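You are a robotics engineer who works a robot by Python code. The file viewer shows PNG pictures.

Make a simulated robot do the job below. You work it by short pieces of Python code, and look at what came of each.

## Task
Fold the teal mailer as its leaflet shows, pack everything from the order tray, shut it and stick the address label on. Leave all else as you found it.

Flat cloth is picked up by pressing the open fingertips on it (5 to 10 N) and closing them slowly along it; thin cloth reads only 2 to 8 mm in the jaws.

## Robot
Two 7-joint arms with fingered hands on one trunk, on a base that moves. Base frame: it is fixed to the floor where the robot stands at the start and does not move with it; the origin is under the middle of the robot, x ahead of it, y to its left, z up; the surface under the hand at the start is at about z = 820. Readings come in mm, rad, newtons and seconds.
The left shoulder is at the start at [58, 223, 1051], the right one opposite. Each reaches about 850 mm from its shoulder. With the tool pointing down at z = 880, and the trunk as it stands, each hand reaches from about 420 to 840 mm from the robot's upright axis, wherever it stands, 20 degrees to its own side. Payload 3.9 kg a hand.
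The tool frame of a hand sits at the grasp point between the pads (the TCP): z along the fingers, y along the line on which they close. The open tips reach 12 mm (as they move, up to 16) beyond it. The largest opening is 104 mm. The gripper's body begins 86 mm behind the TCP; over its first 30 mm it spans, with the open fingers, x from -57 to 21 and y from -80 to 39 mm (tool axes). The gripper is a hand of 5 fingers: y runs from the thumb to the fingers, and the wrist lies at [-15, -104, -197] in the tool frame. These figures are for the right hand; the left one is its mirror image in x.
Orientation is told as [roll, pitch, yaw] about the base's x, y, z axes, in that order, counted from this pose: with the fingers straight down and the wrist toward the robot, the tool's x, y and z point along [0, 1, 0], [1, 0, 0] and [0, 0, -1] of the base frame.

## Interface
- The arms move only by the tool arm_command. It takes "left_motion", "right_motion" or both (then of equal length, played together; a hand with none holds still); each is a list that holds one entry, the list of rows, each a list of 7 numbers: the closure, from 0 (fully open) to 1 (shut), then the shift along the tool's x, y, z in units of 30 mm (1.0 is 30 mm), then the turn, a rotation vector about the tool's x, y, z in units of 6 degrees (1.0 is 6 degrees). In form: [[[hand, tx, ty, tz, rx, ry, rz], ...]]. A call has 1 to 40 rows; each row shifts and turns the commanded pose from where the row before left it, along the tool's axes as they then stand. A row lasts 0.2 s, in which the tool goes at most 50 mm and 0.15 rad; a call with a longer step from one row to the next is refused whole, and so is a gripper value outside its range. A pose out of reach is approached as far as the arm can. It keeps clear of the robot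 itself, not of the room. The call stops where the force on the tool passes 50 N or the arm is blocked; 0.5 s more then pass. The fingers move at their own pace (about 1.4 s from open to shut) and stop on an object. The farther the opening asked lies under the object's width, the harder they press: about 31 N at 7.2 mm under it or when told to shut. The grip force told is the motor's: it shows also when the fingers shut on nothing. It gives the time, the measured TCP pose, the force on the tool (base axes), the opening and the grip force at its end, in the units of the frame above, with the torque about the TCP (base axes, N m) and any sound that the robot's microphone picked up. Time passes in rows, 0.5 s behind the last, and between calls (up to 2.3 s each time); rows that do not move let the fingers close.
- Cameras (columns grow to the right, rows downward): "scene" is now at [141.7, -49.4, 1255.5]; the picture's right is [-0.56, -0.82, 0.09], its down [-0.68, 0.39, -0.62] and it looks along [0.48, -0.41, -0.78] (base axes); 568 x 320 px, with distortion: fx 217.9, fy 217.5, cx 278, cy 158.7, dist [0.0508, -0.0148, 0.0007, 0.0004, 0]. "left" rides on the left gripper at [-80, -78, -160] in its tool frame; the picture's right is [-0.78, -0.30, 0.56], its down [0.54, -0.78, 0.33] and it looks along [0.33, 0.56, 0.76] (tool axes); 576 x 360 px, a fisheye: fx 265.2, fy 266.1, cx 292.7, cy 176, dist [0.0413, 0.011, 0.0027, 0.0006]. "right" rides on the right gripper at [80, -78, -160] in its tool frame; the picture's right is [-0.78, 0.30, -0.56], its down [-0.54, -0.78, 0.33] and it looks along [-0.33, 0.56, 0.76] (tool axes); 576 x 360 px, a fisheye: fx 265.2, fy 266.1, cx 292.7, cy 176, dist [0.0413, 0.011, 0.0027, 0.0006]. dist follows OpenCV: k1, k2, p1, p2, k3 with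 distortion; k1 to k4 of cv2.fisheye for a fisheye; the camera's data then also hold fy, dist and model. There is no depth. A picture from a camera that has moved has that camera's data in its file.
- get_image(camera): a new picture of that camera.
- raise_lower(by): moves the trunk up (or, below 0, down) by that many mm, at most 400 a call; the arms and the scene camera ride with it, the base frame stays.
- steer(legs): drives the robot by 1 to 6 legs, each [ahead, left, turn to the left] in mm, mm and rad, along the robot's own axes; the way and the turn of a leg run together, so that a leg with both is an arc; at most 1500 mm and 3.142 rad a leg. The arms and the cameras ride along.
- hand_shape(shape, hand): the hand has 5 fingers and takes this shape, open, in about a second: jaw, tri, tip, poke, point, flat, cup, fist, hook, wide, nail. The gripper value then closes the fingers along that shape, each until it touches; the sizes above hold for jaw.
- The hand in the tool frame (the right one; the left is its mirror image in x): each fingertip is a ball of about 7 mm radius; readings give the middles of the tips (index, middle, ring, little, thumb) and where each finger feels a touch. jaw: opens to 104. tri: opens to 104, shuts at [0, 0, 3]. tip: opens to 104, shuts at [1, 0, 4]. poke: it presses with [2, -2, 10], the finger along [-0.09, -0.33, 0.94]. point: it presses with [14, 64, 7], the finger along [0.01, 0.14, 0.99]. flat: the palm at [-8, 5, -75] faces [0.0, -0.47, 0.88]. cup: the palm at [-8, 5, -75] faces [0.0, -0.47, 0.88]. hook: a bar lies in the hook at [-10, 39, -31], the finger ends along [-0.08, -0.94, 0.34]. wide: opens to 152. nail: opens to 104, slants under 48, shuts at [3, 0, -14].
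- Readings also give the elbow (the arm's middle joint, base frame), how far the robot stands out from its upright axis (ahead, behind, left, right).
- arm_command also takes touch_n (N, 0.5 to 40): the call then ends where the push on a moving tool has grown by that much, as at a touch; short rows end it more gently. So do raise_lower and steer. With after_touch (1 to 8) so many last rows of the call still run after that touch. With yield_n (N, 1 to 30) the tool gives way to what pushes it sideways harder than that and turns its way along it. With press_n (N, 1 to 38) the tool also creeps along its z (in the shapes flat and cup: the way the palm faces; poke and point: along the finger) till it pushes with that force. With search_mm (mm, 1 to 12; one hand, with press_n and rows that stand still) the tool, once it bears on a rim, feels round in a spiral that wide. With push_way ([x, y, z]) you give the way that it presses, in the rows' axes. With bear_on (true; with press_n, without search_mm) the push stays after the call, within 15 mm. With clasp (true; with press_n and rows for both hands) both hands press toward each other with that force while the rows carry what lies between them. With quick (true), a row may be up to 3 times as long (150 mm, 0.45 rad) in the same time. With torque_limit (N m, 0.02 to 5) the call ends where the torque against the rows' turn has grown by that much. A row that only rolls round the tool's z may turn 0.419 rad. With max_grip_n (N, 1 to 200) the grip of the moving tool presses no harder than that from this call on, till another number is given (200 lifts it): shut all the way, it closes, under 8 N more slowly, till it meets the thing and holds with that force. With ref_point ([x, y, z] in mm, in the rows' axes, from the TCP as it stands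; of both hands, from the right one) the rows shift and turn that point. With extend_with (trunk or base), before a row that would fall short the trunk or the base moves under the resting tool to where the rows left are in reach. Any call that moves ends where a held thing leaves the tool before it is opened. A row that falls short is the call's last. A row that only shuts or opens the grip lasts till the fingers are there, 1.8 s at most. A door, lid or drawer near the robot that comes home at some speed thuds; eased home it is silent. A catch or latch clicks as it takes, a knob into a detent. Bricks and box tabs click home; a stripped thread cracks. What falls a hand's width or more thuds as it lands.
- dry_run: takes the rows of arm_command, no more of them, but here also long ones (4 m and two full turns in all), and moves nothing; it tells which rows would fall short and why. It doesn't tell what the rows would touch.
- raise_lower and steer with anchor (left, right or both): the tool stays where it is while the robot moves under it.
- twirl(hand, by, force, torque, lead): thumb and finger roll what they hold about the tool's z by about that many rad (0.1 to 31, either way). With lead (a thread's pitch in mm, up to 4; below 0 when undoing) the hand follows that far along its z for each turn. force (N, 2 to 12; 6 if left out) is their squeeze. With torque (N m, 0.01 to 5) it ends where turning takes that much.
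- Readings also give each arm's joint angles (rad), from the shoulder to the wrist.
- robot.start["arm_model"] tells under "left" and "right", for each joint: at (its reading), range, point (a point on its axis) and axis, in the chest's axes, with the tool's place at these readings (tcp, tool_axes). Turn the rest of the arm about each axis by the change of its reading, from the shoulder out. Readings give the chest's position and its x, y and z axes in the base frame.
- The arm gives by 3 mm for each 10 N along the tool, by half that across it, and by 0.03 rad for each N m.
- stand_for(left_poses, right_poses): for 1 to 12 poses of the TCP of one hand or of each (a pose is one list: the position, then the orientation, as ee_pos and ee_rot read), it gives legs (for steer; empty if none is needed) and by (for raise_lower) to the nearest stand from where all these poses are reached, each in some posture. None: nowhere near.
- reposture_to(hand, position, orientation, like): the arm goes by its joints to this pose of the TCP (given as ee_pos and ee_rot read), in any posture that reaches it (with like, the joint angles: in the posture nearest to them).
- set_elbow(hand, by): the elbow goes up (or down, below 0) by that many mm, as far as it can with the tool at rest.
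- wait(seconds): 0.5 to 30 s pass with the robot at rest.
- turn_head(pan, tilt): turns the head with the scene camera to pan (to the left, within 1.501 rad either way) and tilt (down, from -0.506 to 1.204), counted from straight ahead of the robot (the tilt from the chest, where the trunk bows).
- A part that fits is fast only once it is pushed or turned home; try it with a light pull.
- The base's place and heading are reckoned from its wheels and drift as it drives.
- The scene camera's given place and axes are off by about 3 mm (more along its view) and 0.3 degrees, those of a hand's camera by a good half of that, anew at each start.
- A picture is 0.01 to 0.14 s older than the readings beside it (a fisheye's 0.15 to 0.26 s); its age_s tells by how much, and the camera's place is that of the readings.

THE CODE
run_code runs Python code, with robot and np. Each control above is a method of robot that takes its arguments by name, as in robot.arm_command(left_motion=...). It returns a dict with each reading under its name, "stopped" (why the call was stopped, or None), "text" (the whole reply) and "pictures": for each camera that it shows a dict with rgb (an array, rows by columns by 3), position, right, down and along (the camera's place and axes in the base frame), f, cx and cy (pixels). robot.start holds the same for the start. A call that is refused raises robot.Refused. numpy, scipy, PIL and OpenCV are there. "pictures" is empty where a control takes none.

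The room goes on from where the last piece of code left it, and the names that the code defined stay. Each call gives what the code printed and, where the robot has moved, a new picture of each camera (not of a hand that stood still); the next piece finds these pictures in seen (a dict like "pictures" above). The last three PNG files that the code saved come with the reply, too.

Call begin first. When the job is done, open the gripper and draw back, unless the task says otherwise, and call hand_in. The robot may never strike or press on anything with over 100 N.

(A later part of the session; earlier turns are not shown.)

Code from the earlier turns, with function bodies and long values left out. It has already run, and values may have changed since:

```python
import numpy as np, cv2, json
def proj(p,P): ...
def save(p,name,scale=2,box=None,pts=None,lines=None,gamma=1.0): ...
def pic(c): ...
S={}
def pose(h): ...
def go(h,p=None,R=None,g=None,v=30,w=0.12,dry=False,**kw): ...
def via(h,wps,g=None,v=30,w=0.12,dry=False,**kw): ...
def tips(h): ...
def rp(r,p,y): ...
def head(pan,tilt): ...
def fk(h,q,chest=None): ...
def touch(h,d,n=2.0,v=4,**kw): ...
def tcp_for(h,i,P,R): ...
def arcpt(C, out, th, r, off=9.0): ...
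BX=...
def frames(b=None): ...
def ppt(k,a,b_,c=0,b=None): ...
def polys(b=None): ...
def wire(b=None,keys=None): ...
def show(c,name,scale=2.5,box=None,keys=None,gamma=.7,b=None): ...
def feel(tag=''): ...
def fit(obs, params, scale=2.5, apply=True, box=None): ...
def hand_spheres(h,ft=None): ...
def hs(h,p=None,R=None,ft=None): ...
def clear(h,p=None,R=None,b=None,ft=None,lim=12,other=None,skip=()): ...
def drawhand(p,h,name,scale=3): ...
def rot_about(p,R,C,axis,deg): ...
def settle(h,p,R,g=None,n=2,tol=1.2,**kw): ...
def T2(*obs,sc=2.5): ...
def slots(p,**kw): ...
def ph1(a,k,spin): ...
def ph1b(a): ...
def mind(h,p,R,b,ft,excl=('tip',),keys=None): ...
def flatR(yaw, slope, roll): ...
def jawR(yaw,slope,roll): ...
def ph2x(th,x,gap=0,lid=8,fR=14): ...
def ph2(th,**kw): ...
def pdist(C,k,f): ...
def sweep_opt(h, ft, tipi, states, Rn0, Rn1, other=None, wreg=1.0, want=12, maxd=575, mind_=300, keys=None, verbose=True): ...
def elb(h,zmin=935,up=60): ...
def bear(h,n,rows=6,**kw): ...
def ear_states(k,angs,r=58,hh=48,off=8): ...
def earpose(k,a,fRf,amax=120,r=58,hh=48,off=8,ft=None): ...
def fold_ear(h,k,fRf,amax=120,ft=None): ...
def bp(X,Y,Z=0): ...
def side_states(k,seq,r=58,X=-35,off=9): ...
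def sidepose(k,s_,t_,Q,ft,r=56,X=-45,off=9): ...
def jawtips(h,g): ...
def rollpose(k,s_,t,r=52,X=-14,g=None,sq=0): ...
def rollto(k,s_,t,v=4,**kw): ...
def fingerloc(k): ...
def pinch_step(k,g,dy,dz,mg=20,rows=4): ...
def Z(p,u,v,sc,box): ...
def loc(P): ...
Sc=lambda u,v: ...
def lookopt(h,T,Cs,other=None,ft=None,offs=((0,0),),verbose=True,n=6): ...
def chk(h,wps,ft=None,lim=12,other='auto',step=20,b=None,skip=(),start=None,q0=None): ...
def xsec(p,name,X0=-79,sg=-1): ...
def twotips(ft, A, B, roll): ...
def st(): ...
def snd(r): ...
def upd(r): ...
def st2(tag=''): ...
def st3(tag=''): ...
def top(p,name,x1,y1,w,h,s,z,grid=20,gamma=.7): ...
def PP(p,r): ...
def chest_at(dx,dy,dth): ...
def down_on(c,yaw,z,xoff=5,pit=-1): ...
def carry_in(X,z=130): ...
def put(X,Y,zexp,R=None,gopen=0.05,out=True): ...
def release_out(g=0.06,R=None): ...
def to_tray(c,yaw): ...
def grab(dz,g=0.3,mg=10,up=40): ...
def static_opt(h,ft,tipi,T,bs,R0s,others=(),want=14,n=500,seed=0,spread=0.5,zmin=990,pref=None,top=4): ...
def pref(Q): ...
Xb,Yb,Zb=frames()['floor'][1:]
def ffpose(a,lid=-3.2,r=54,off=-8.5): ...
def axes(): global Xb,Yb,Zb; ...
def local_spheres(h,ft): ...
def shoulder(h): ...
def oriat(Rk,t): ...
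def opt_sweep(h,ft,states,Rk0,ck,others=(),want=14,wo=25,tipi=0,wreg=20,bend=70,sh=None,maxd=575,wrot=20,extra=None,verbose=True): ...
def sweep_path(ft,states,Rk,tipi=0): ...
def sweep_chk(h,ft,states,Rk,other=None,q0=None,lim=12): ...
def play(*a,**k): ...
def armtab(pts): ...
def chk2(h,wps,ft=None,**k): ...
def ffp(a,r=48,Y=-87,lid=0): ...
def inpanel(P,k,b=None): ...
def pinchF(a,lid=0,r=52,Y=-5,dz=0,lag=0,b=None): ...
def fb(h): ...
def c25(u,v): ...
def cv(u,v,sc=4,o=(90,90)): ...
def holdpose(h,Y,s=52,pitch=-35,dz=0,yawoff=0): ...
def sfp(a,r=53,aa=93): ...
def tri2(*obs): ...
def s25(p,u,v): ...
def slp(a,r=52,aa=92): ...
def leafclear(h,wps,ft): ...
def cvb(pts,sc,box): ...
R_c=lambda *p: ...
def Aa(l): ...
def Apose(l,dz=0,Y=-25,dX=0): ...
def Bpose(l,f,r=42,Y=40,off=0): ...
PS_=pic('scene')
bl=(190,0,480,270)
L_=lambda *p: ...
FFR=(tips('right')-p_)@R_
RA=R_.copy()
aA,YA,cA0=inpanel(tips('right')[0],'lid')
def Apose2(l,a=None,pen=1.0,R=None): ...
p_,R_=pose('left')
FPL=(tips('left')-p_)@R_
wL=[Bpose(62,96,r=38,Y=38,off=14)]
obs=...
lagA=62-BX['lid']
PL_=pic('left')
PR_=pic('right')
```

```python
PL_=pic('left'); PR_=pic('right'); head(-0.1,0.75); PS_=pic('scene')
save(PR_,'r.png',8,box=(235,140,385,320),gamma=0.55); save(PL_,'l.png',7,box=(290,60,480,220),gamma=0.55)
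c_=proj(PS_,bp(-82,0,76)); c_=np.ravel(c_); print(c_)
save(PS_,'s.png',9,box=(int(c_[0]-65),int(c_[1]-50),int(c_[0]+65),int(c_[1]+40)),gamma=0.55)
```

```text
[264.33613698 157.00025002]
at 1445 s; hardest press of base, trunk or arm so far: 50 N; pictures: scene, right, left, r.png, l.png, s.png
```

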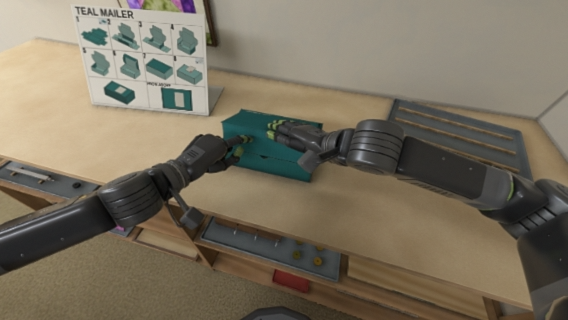

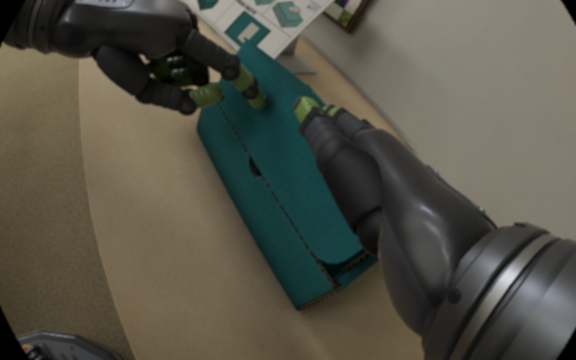

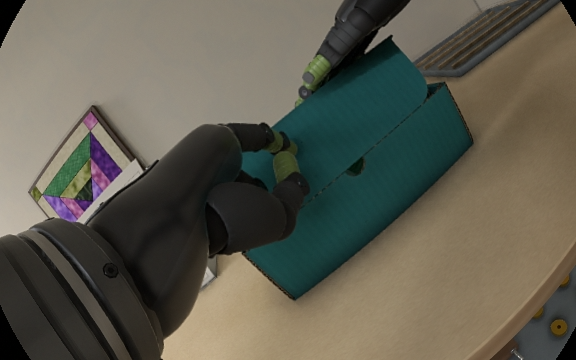

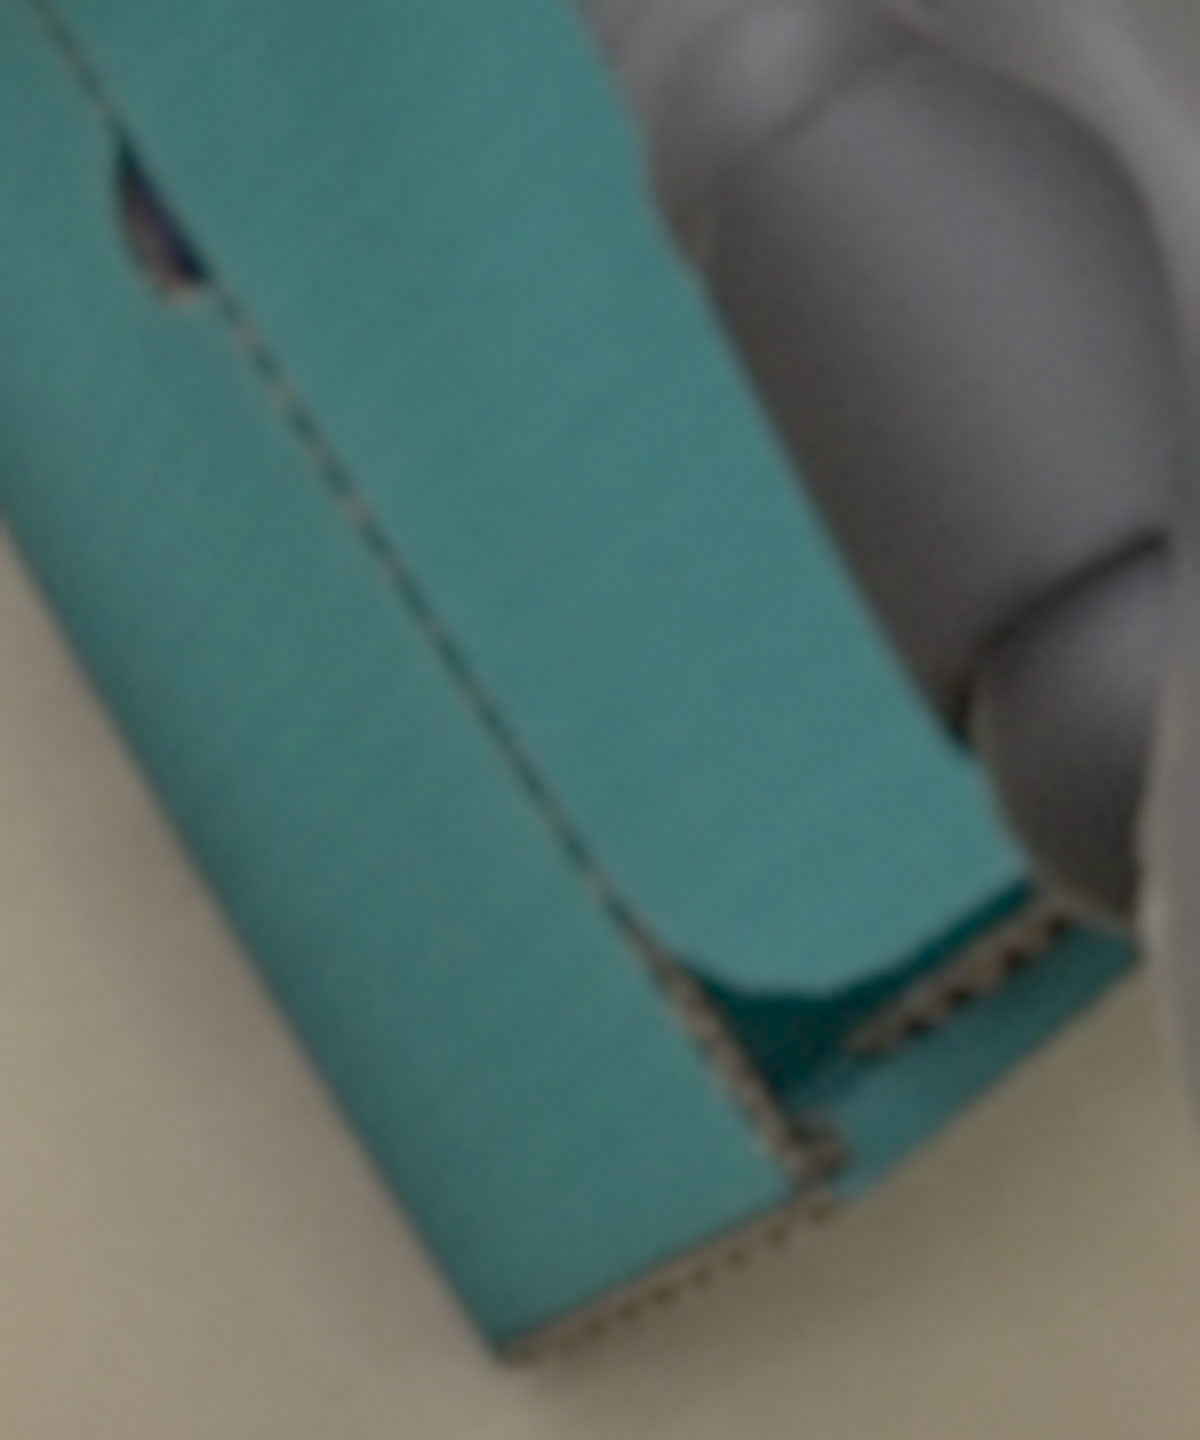

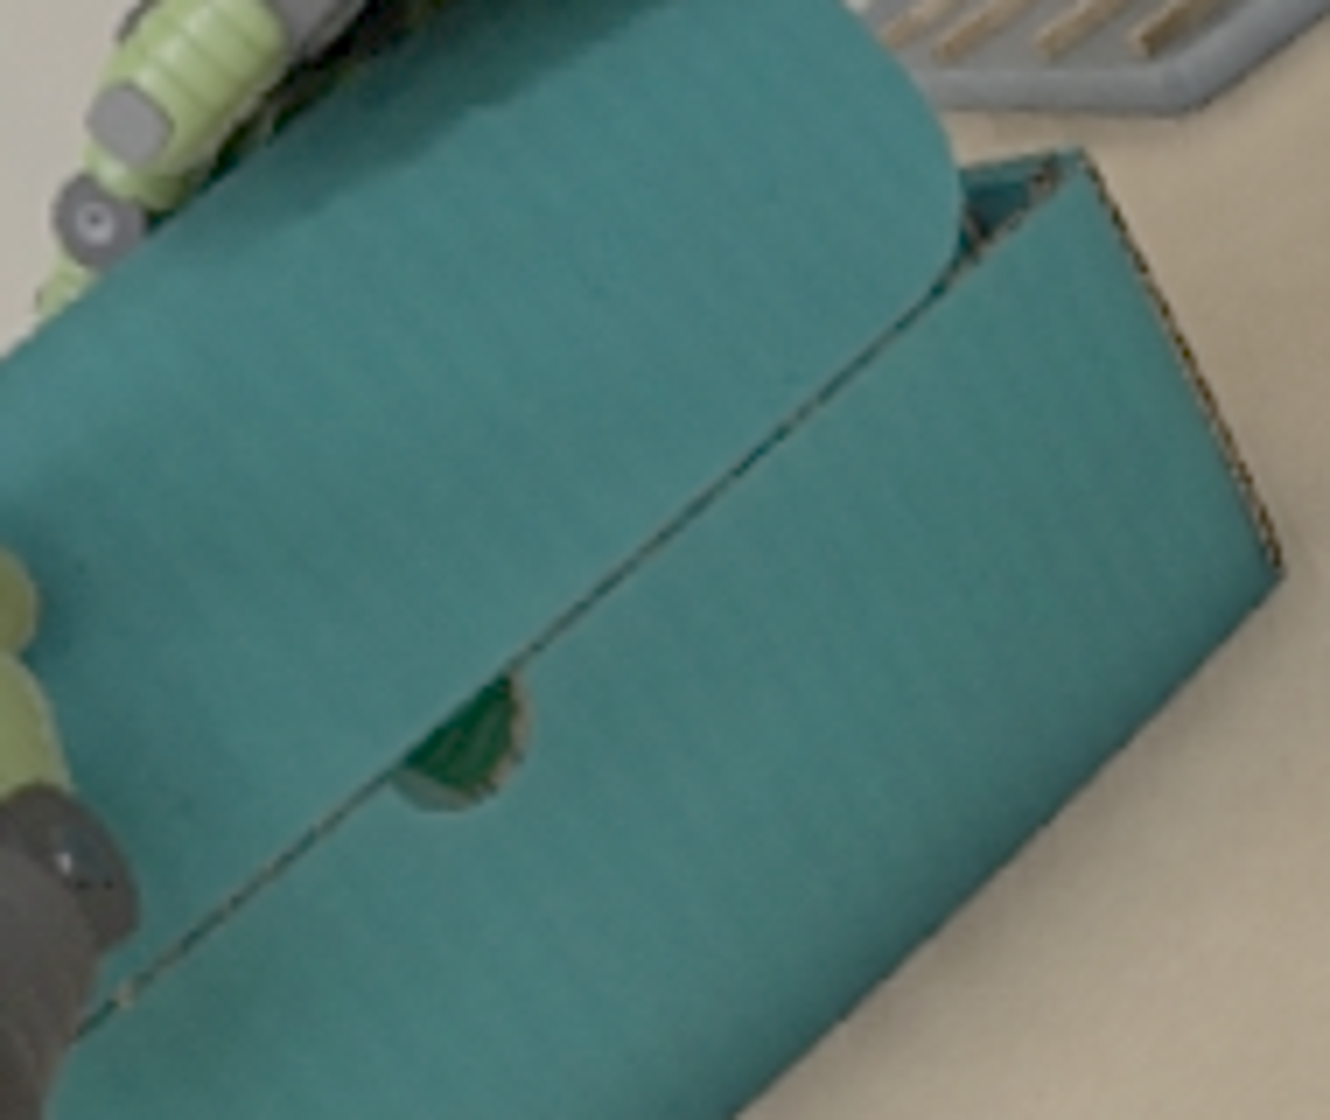

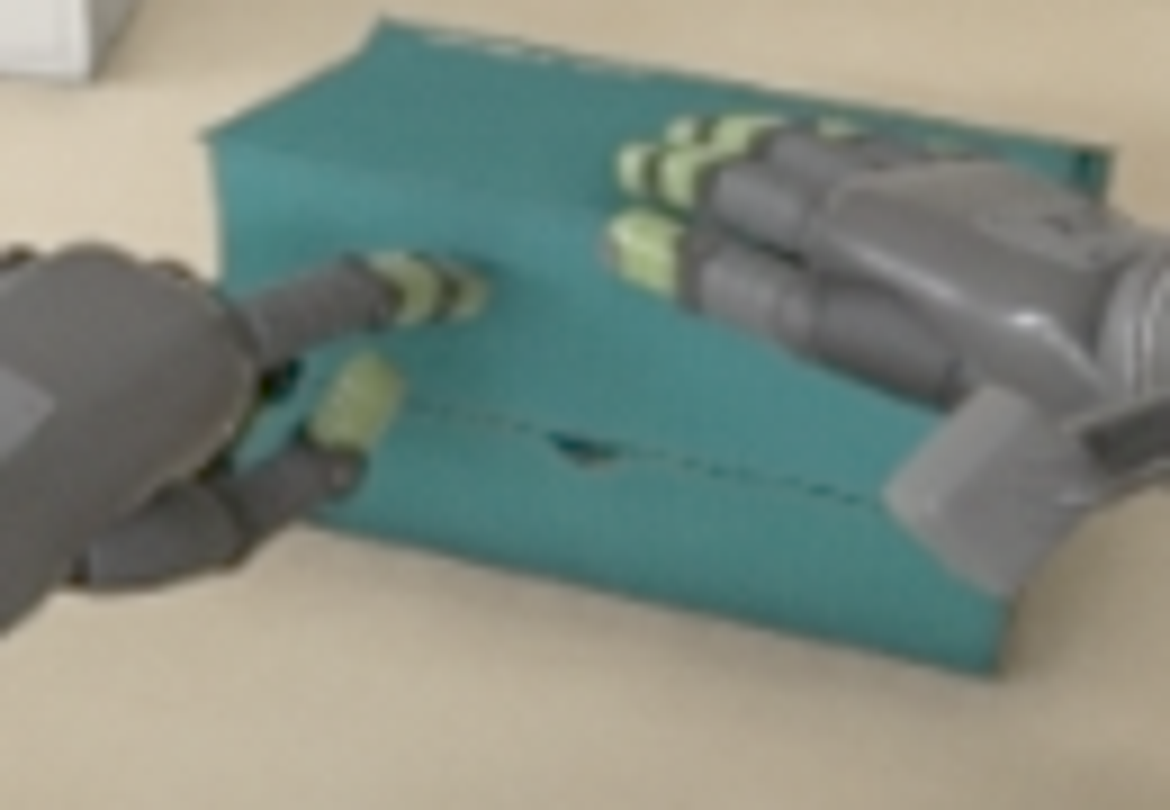

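```python
pl,Rl=pose('left')
r=go('left',pl+3.5*Xb+0.5*Zb,Rl,v=1.5,quiet=True); feel('push'); print(fb('left'),fb('right'),(pose('left')[0]-pl).round(1))
PL_=pic('left'); PR_=pic('right')
save(PR_,'r.png',6,box=(235,140,385,320),gamma=0.55); save(PL_,'l.png',5,box=(290,60,480,220),gamma=0.55)
```

```text
push L [-2.68, 1.13, 0.83] [0] R [1.12, -0.27, 0.99] [0]
[-2.9  0.2  0.8] [1.1 0.1 1. ] [ 2.7  0.9 -1.1]
at 1446 s; hardest press of base, trunk or arm so far: 50 N; pictures: scene, r.png, l.png
```

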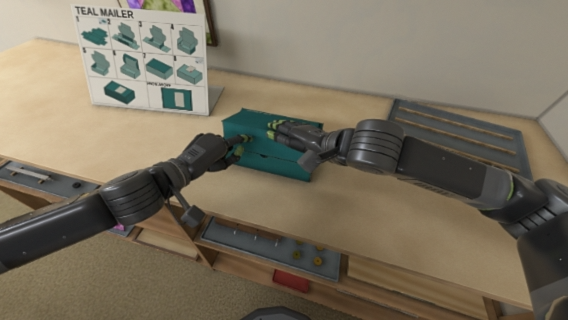

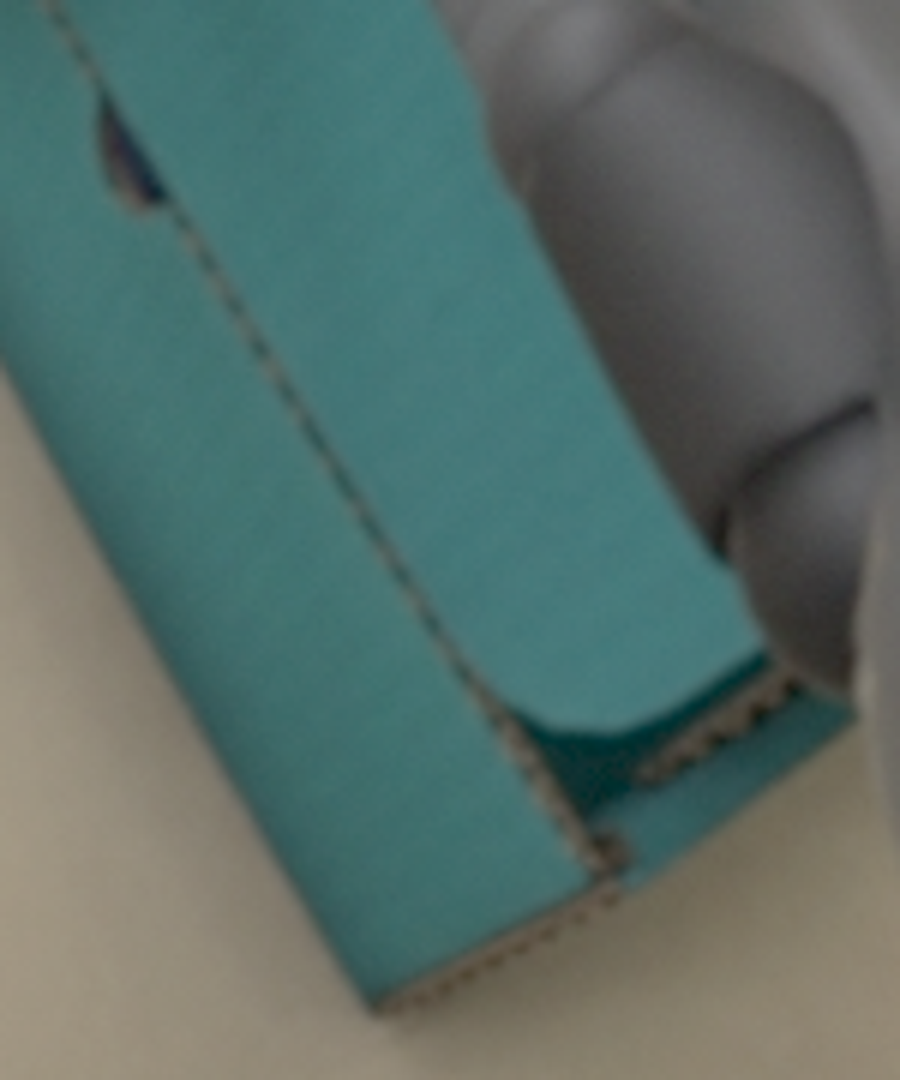

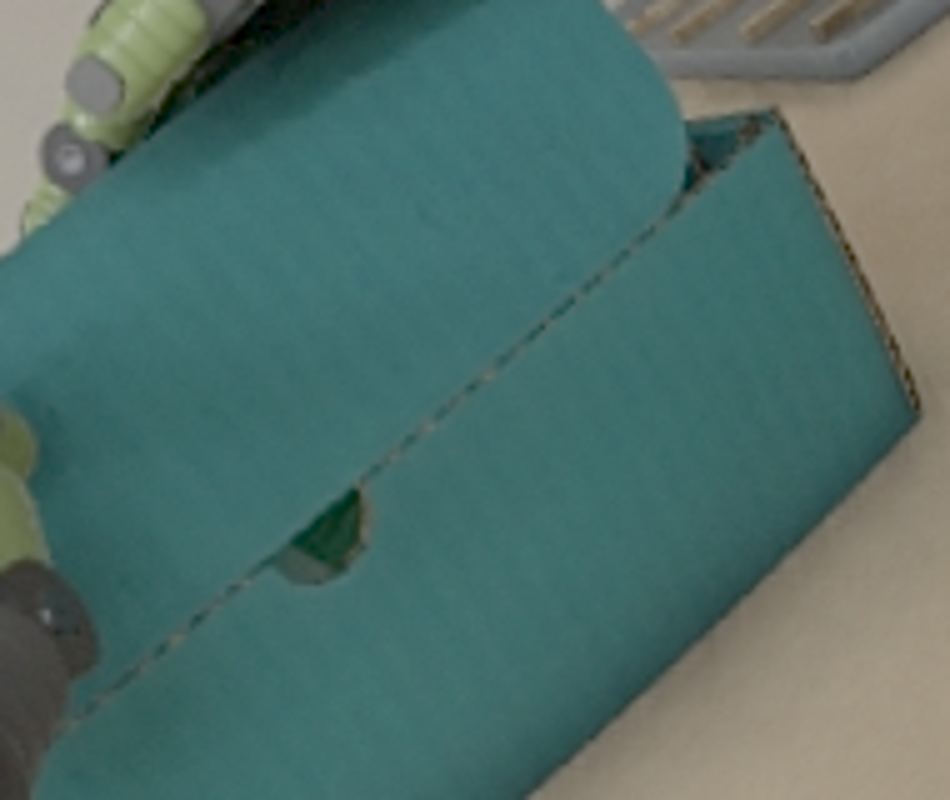

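```python
pr,Rq=pose('right'); r=go('right',pr+np.array([0,0,8.])+3*Xb,Rq,v=3,quiet=True)
pl,Rl=pose('left'); r=go('left',pl-16*Xb+4*Zb,Rl,v=3,quiet=True); feel('off')
PL_=pic('left'); PR_=pic('right'); BX.update(lid=62,fF=93)
show(PL_,'l.png',4,box=(230,20,490,310)); show(PR_,'r.png',4,box=(160,20,400,330))
```

```text
off L [0.1, -0.2, 0.09] [] R [0.46, 0.36, 0.49] [0]
at 1450 s; hardest press of base, trunk or arm so far: 50 N; pictures: scene, right, left, l.png, r.png
```

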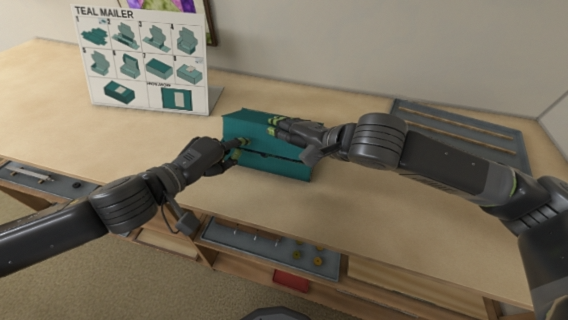

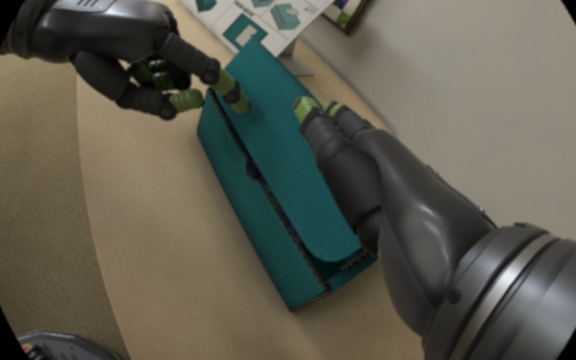

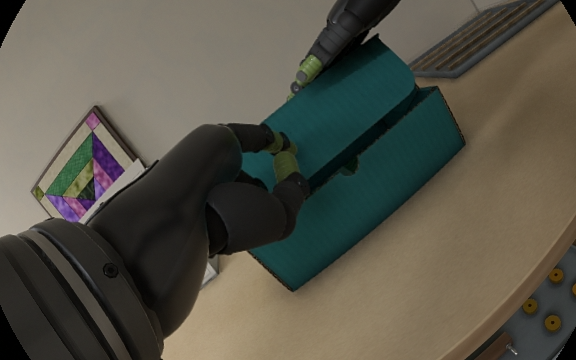

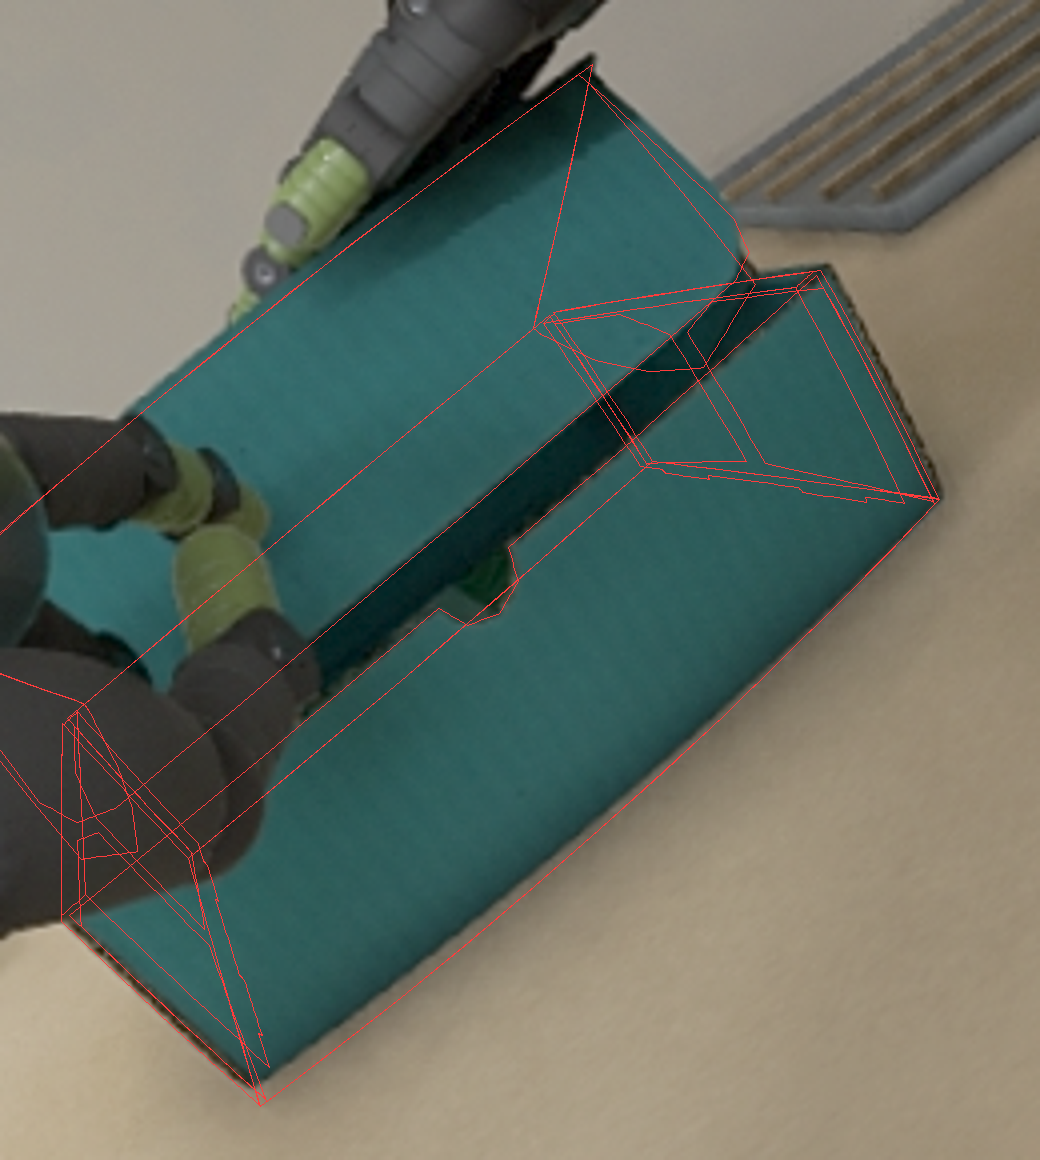

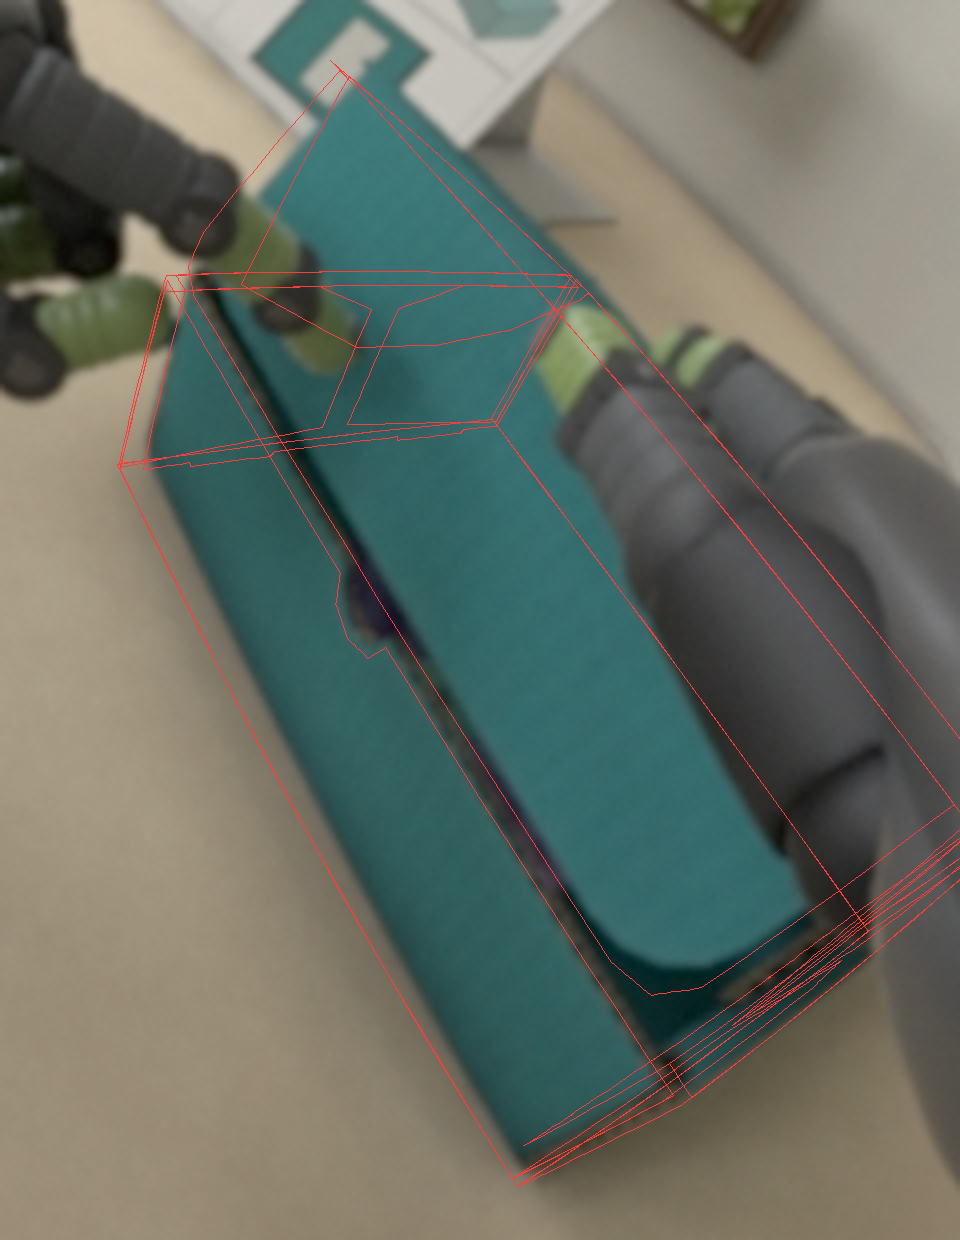

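```python
bl=(230,20,490,310); br=(160,20,400,330); L_=lambda *p: cvb(p,4,bl); R_c=lambda *p: cvb(p,4,br)
obs=[(PL_,'F',(76,-123.5),L_((830,266))),(PL_,'floor',(-82.5,-126),L_((941,497))),(PL_,'floor',(-82.5,126),L_((250,1087))),(PL_,'F',(76,123.5),L_((70,922))),(PL_,'lid',(162,-114.5),L_((593,56))),
(PL_,'fF',((67,-96),(67,96)),L_((340,620),(520,467),(690,322))),(PL_,'lid',((162,114.5),(162,-114.5)),L_((140,402),(220,334))),(PL_,'F',((76,11),(76,123.5)),L_((350,680))),(PL_,'F',((76,-11),(76,-123.5)),L_((600,468),(760,325))),
(PR_,'floor',(-82.5,-126),R_c((525,1162))),(PR_,'floor',(-82.5,126),R_c((146,460))),(PR_,'F',(76,-123.5),R_c((682,1080))),(PR_,'fF',((67,-96),(67,96)),R_c((260,370),(420,635),(560,880))),(PR_,'lid',(162,114.5),R_c((352,75))),(PR_,'F',((76,-11),(76,-123.5)),R_c((470,770),(600,965)))]
fit(obs,['x','y','yaw','lid','fF'],scale=2); axes()
p_,R_=pose('left'); FPL=(tips('left')-p_)@R_; print(FPL[0], inpanel(tips('left')[0],'fF'))
RB=rp(0,-50,BX['yaw']-25)
for f,off in ((BX['fF'],8),(105,0)):
    print(clear('left',*Bpose(BX['lid'],f,r=54,Y=8,off=off),dict(BX,fF=f),FPL,30,hs('right',ft=FFR)))
wL=[Bpose(BX['lid'],BX['fF'],r=54,Y=8,off=8)]
chk2('left',wL,FPL,lim=6,other=hs('right',ft=FFR))
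```

```text
{'x': 618.2, 'y': -61.4, 'yaw': -20.7, 'lid': 62.1, 'fF': 93.3} res px [-4.4, 2.5, -1.3, 0.5, 1.1, 1.1, -0.5, -4.7, -0.5, 2.4, -1.4, -0.9, -0.7, -2.3, -2.8, -1.3, 1.2, 0.5, -1.4, 5.2, -2.5, 0.1, -1.6, 2.6, 0.3, 0.8, -1.6, -0.0, -2.7, 1.1, -0.9]
[-14.   62.5   0.1] [ 40.4  36.2 -19.9]
F:tip0 29 | fF:tip0 8,f0 21 | other:f0-thumb 39
F:tip0 17,f2 27,f0 27,f1 28 | fF:tip0 0,f0 11
   1 [511.  19. 883.] ik 0 other:f0-thumb 39
n 2 ik worst 0.0 margin 0.27 elbow zmin 920 end elbow [215. 446. 920.]
   arm-table clearance min 64
at 1450 s; hardest press of base, trunk or arm so far: 50 N; pictures: none, as the robot has not moved
```

```python
r=via('left',wL,v=6,w=0.06,quiet=True); feel('near'); print(inpanel(tips('left')[0],'fF'))
r=via('left',[Bpose(BX['lid']+1,106.5,r=54,Y=8)],v=2,quiet=True); feel('push'); print(fb('left'),fb('right'),loc(tips('left')[0]))
PL_=pic('left'); PR_=pic('right')
b_=dict(BX,lid=63,fF=105)
show(PR_,'r.png',4,box=br,b=b_); show(PL_,'l.png',4,box=bl,b=b_)
```

```text
near L [-0.09, 0.23, 0.14] [] R [0.39, 0.27, 1.02] [0]
[ 53.5   9.3 -16.1]
push L [-1.31, 0.23, -0.19] [0] R [0.55, 0.21, 1.04] [0]
[-1.3 -0.2 -0.2] [0.4 0.4 1. ] [-80.4   7.4  97.9]
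at 1456 s; hardest press of base, trunk or arm so far: 50 N; pictures: scene, right, left, r.png, l.png
```

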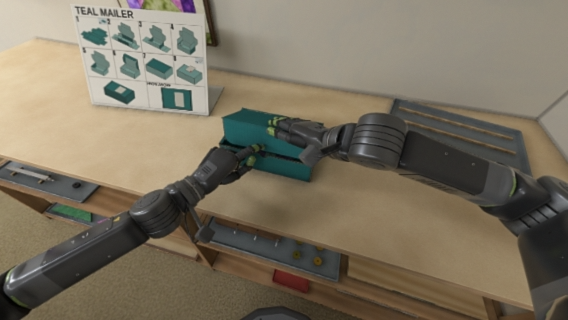

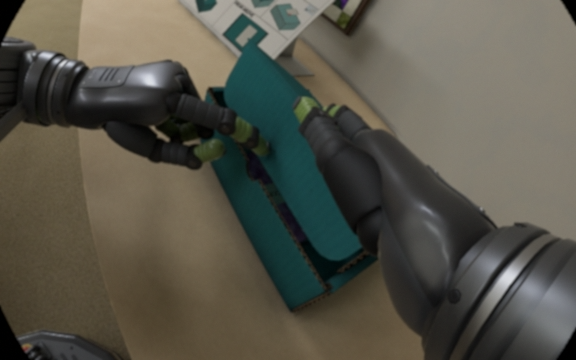

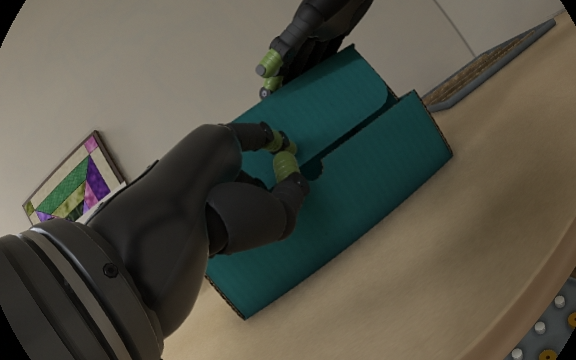

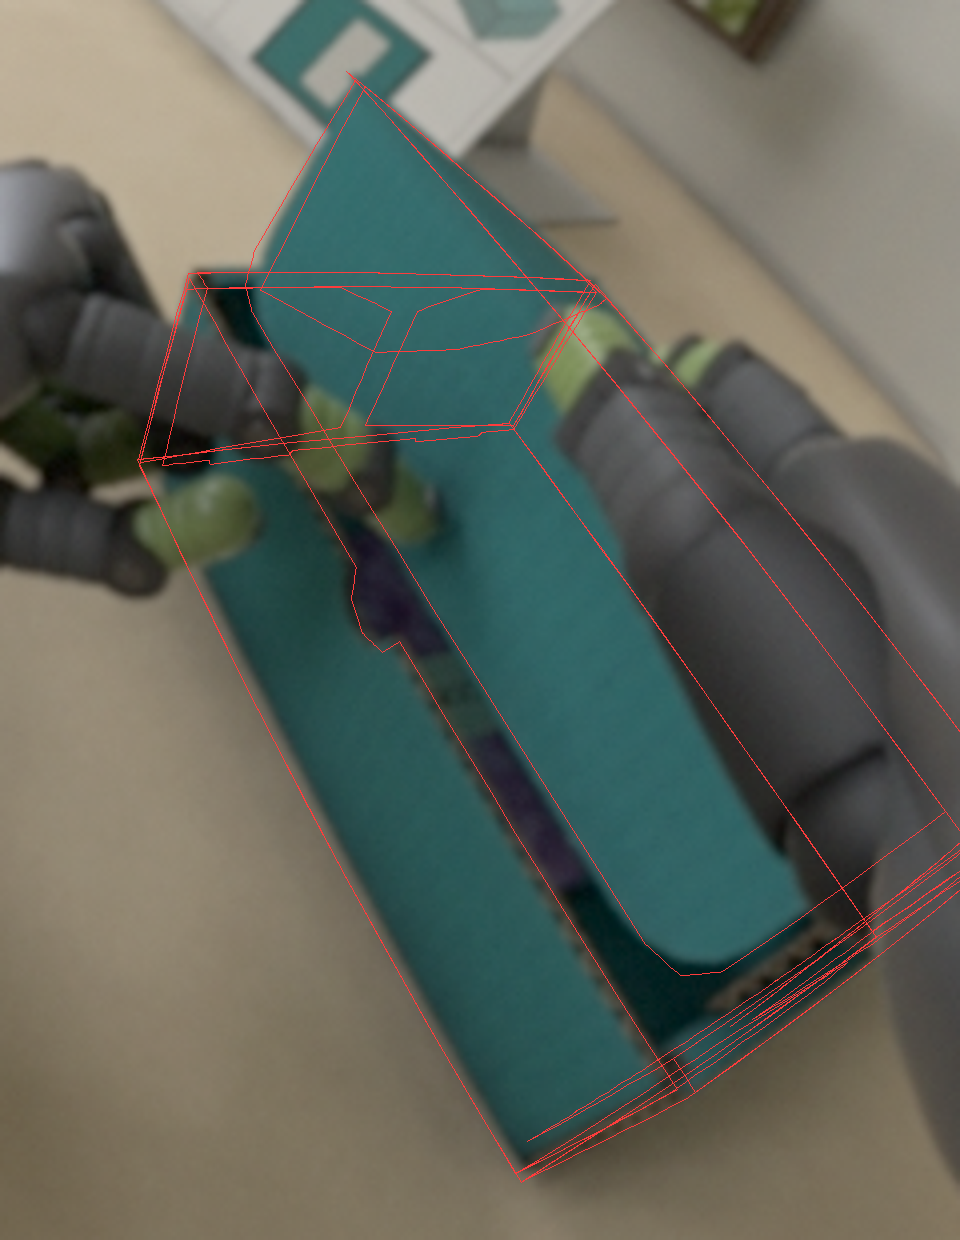

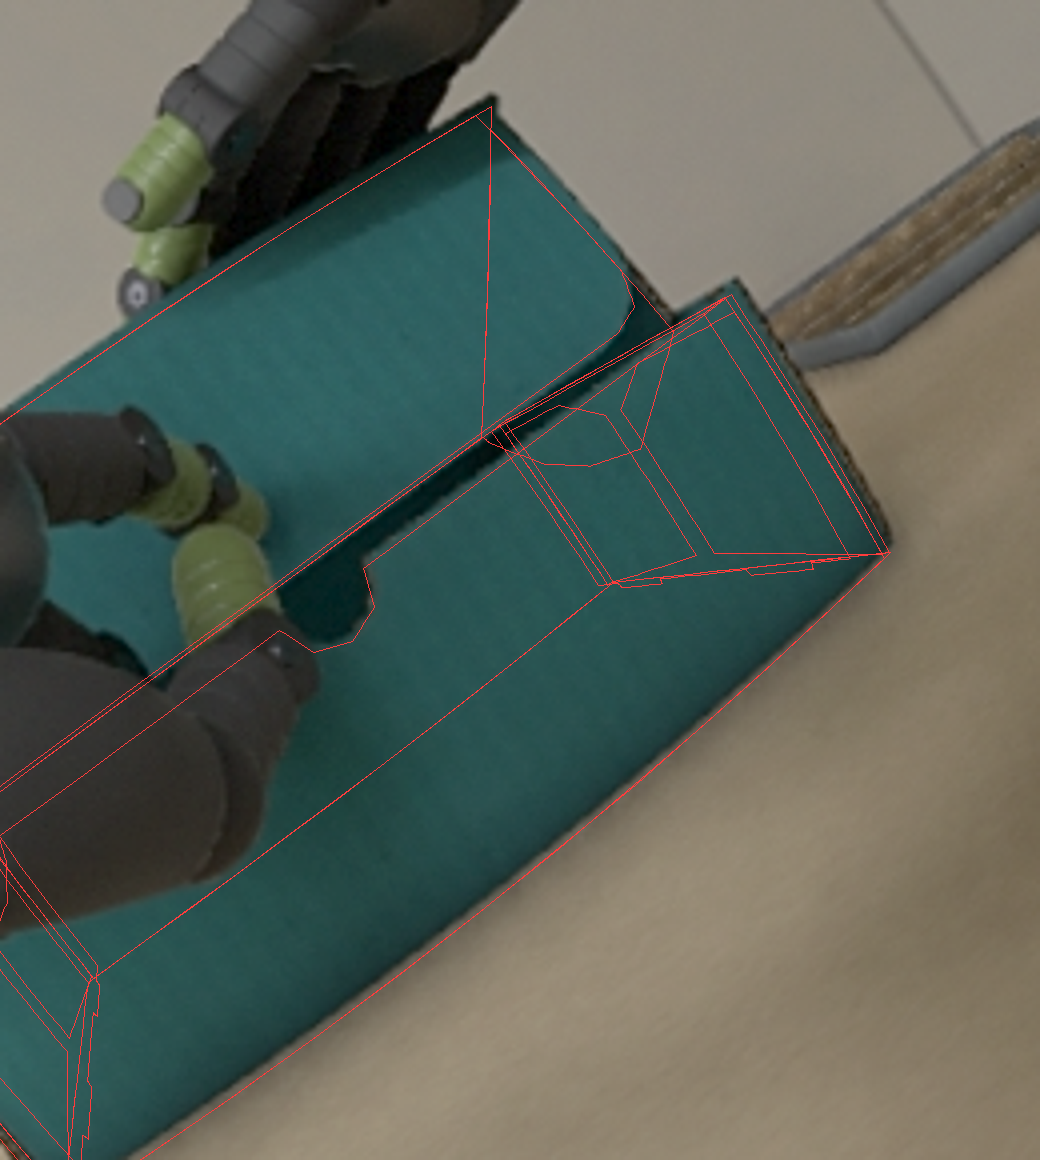

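```python
pl,Rl=pose('left'); pr,Rq=pose('right')
dA=Apose2(69.5)[0]-Apose2(63)[0]; dB=-1.5*Xb-13*Zb; print(dA.round(1))
n=8
r=play({'left':[(pl+dB*(i+1)/n,Rl) for i in range(n)],'right':[(pr+dA*(i+1)/n,Rq) for i in range(n)]},quiet=True); feel('in'); print(fb('left'),fb('right'),loc(tips('left')[0]),S['right_touch'])
PL_=pic('left'); PR_=pic('right')
save(PR_,'r.png',5,box=(200,80,390,320),gamma=0.55); save(PL_,'l.png',5,box=(270,40,480,240),gamma=0.55)
```

```text
[ -6.4   2.4 -13.6]
in L [-1.29, 0.44, -0.66] [0] R [0.39, -0.7, 1.19] [0]
[-1.4 -0.  -0.7] [ 0.6 -0.5  1.2] [-82.2   7.7  84.1] [[11.9, 93.7, -20.1], None, None, None, None]
at 1458 s; hardest press of base, trunk or arm so far: 50 N; pictures: scene, right, left, r.png, l.png
```

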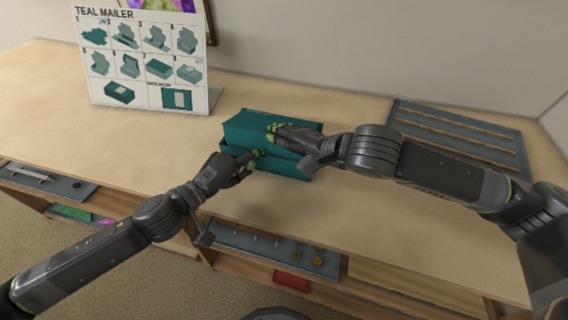

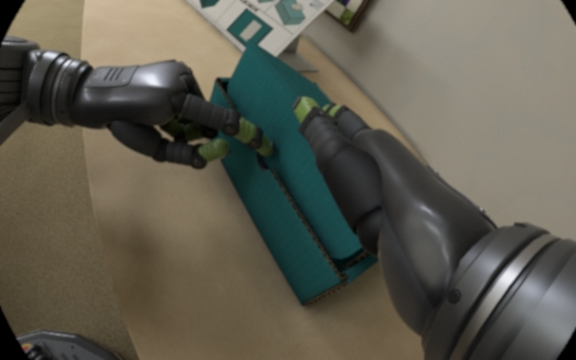

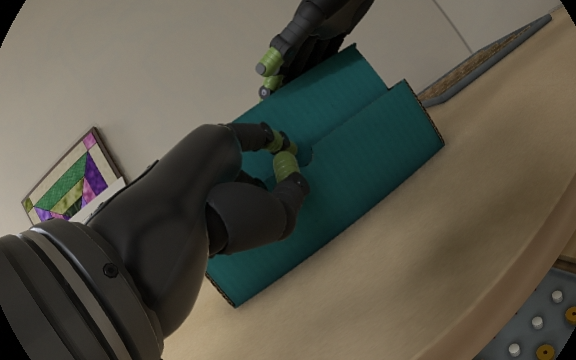

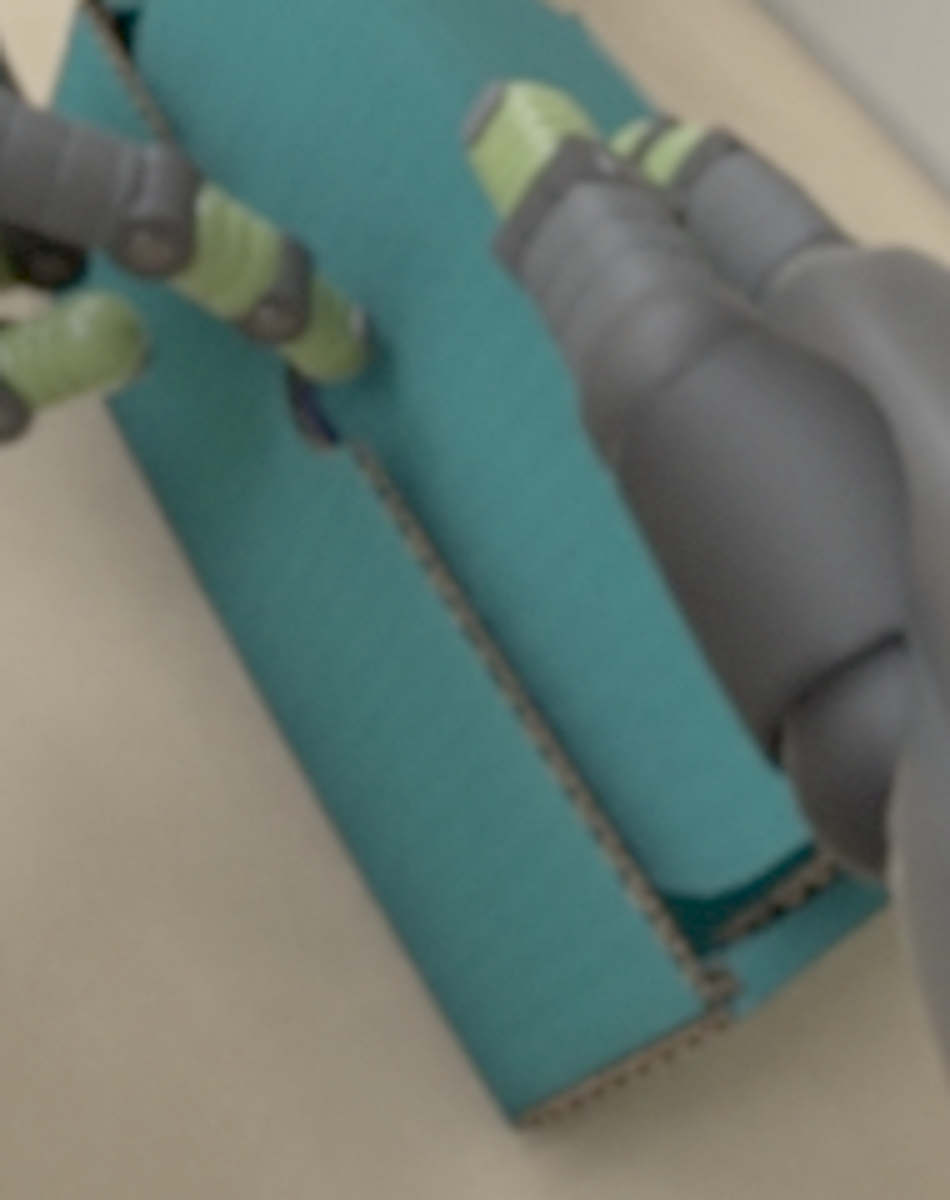

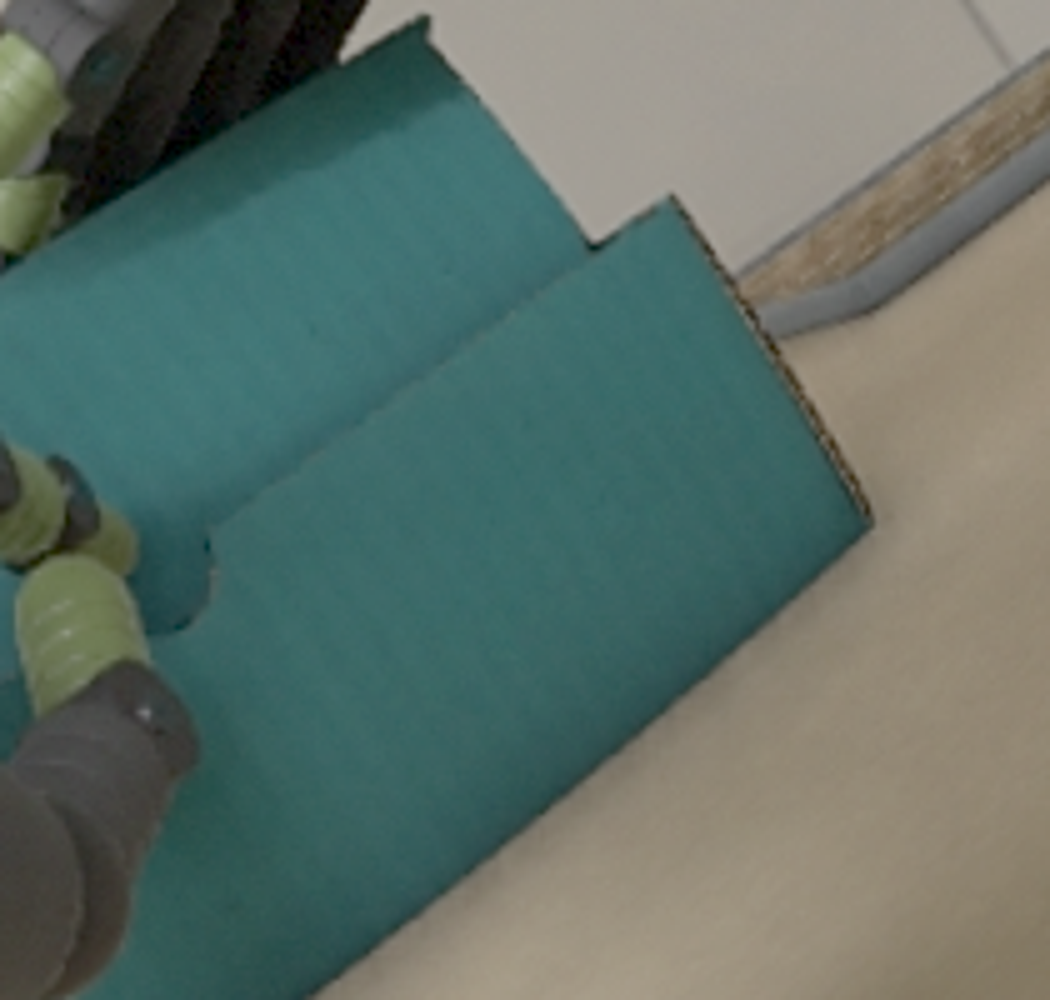

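```python
pl,Rl=pose('left'); pr,Rq=pose('right')
dA=Apose2(73)[0]-Apose2(69.5)[0]; dB=-14*Xb+1*Zb
n=6
r=play({'left':[(pl+dB*(i+1)/n,Rl) for i in range(n)],'right':[(pr+dA*(i+1)/n,Rq) for i in range(n)]},quiet=True); feel('out')
pl,Rl=pose('left')
r=go('left',pl-35*Xb+70*Yb+30*Zb,rp(0,-40,BX['yaw']-25),v=12,quiet=True)
pr,Rq=pose('right'); off_=pr-Apose2(73)[0]; print(off_.round(1))
r=via('right',[(Apose2(l)[0]+off_,Rq) for l in (77,81)],v=4,quiet=True); feel(81); print(fb('right'),S['right_touch'])
show('right','r.png',2,b=dict(BX,lid=81,fF=97)); show('left','l.png',2,b=dict(BX,lid=81,fF=97))
```

```text
out L [-0.11, 0.42, -0.35] [] R [0.86, -0.43, 1.65] [0]
[-2.3  2.6  1.3]
81 L [-0.19, -0.28, -0.1] [] R [1.03, -0.43, 1.84] [1, 2]
[ 1.1 -0.   1.8] [None, [-10.5, 104.0, -14.8], [-33.3, 95.1, -18.6], None, None]
at 1464 s; hardest press of base, trunk or arm so far: 50 N; pictures: scene, right, left, r.png, l.png
```

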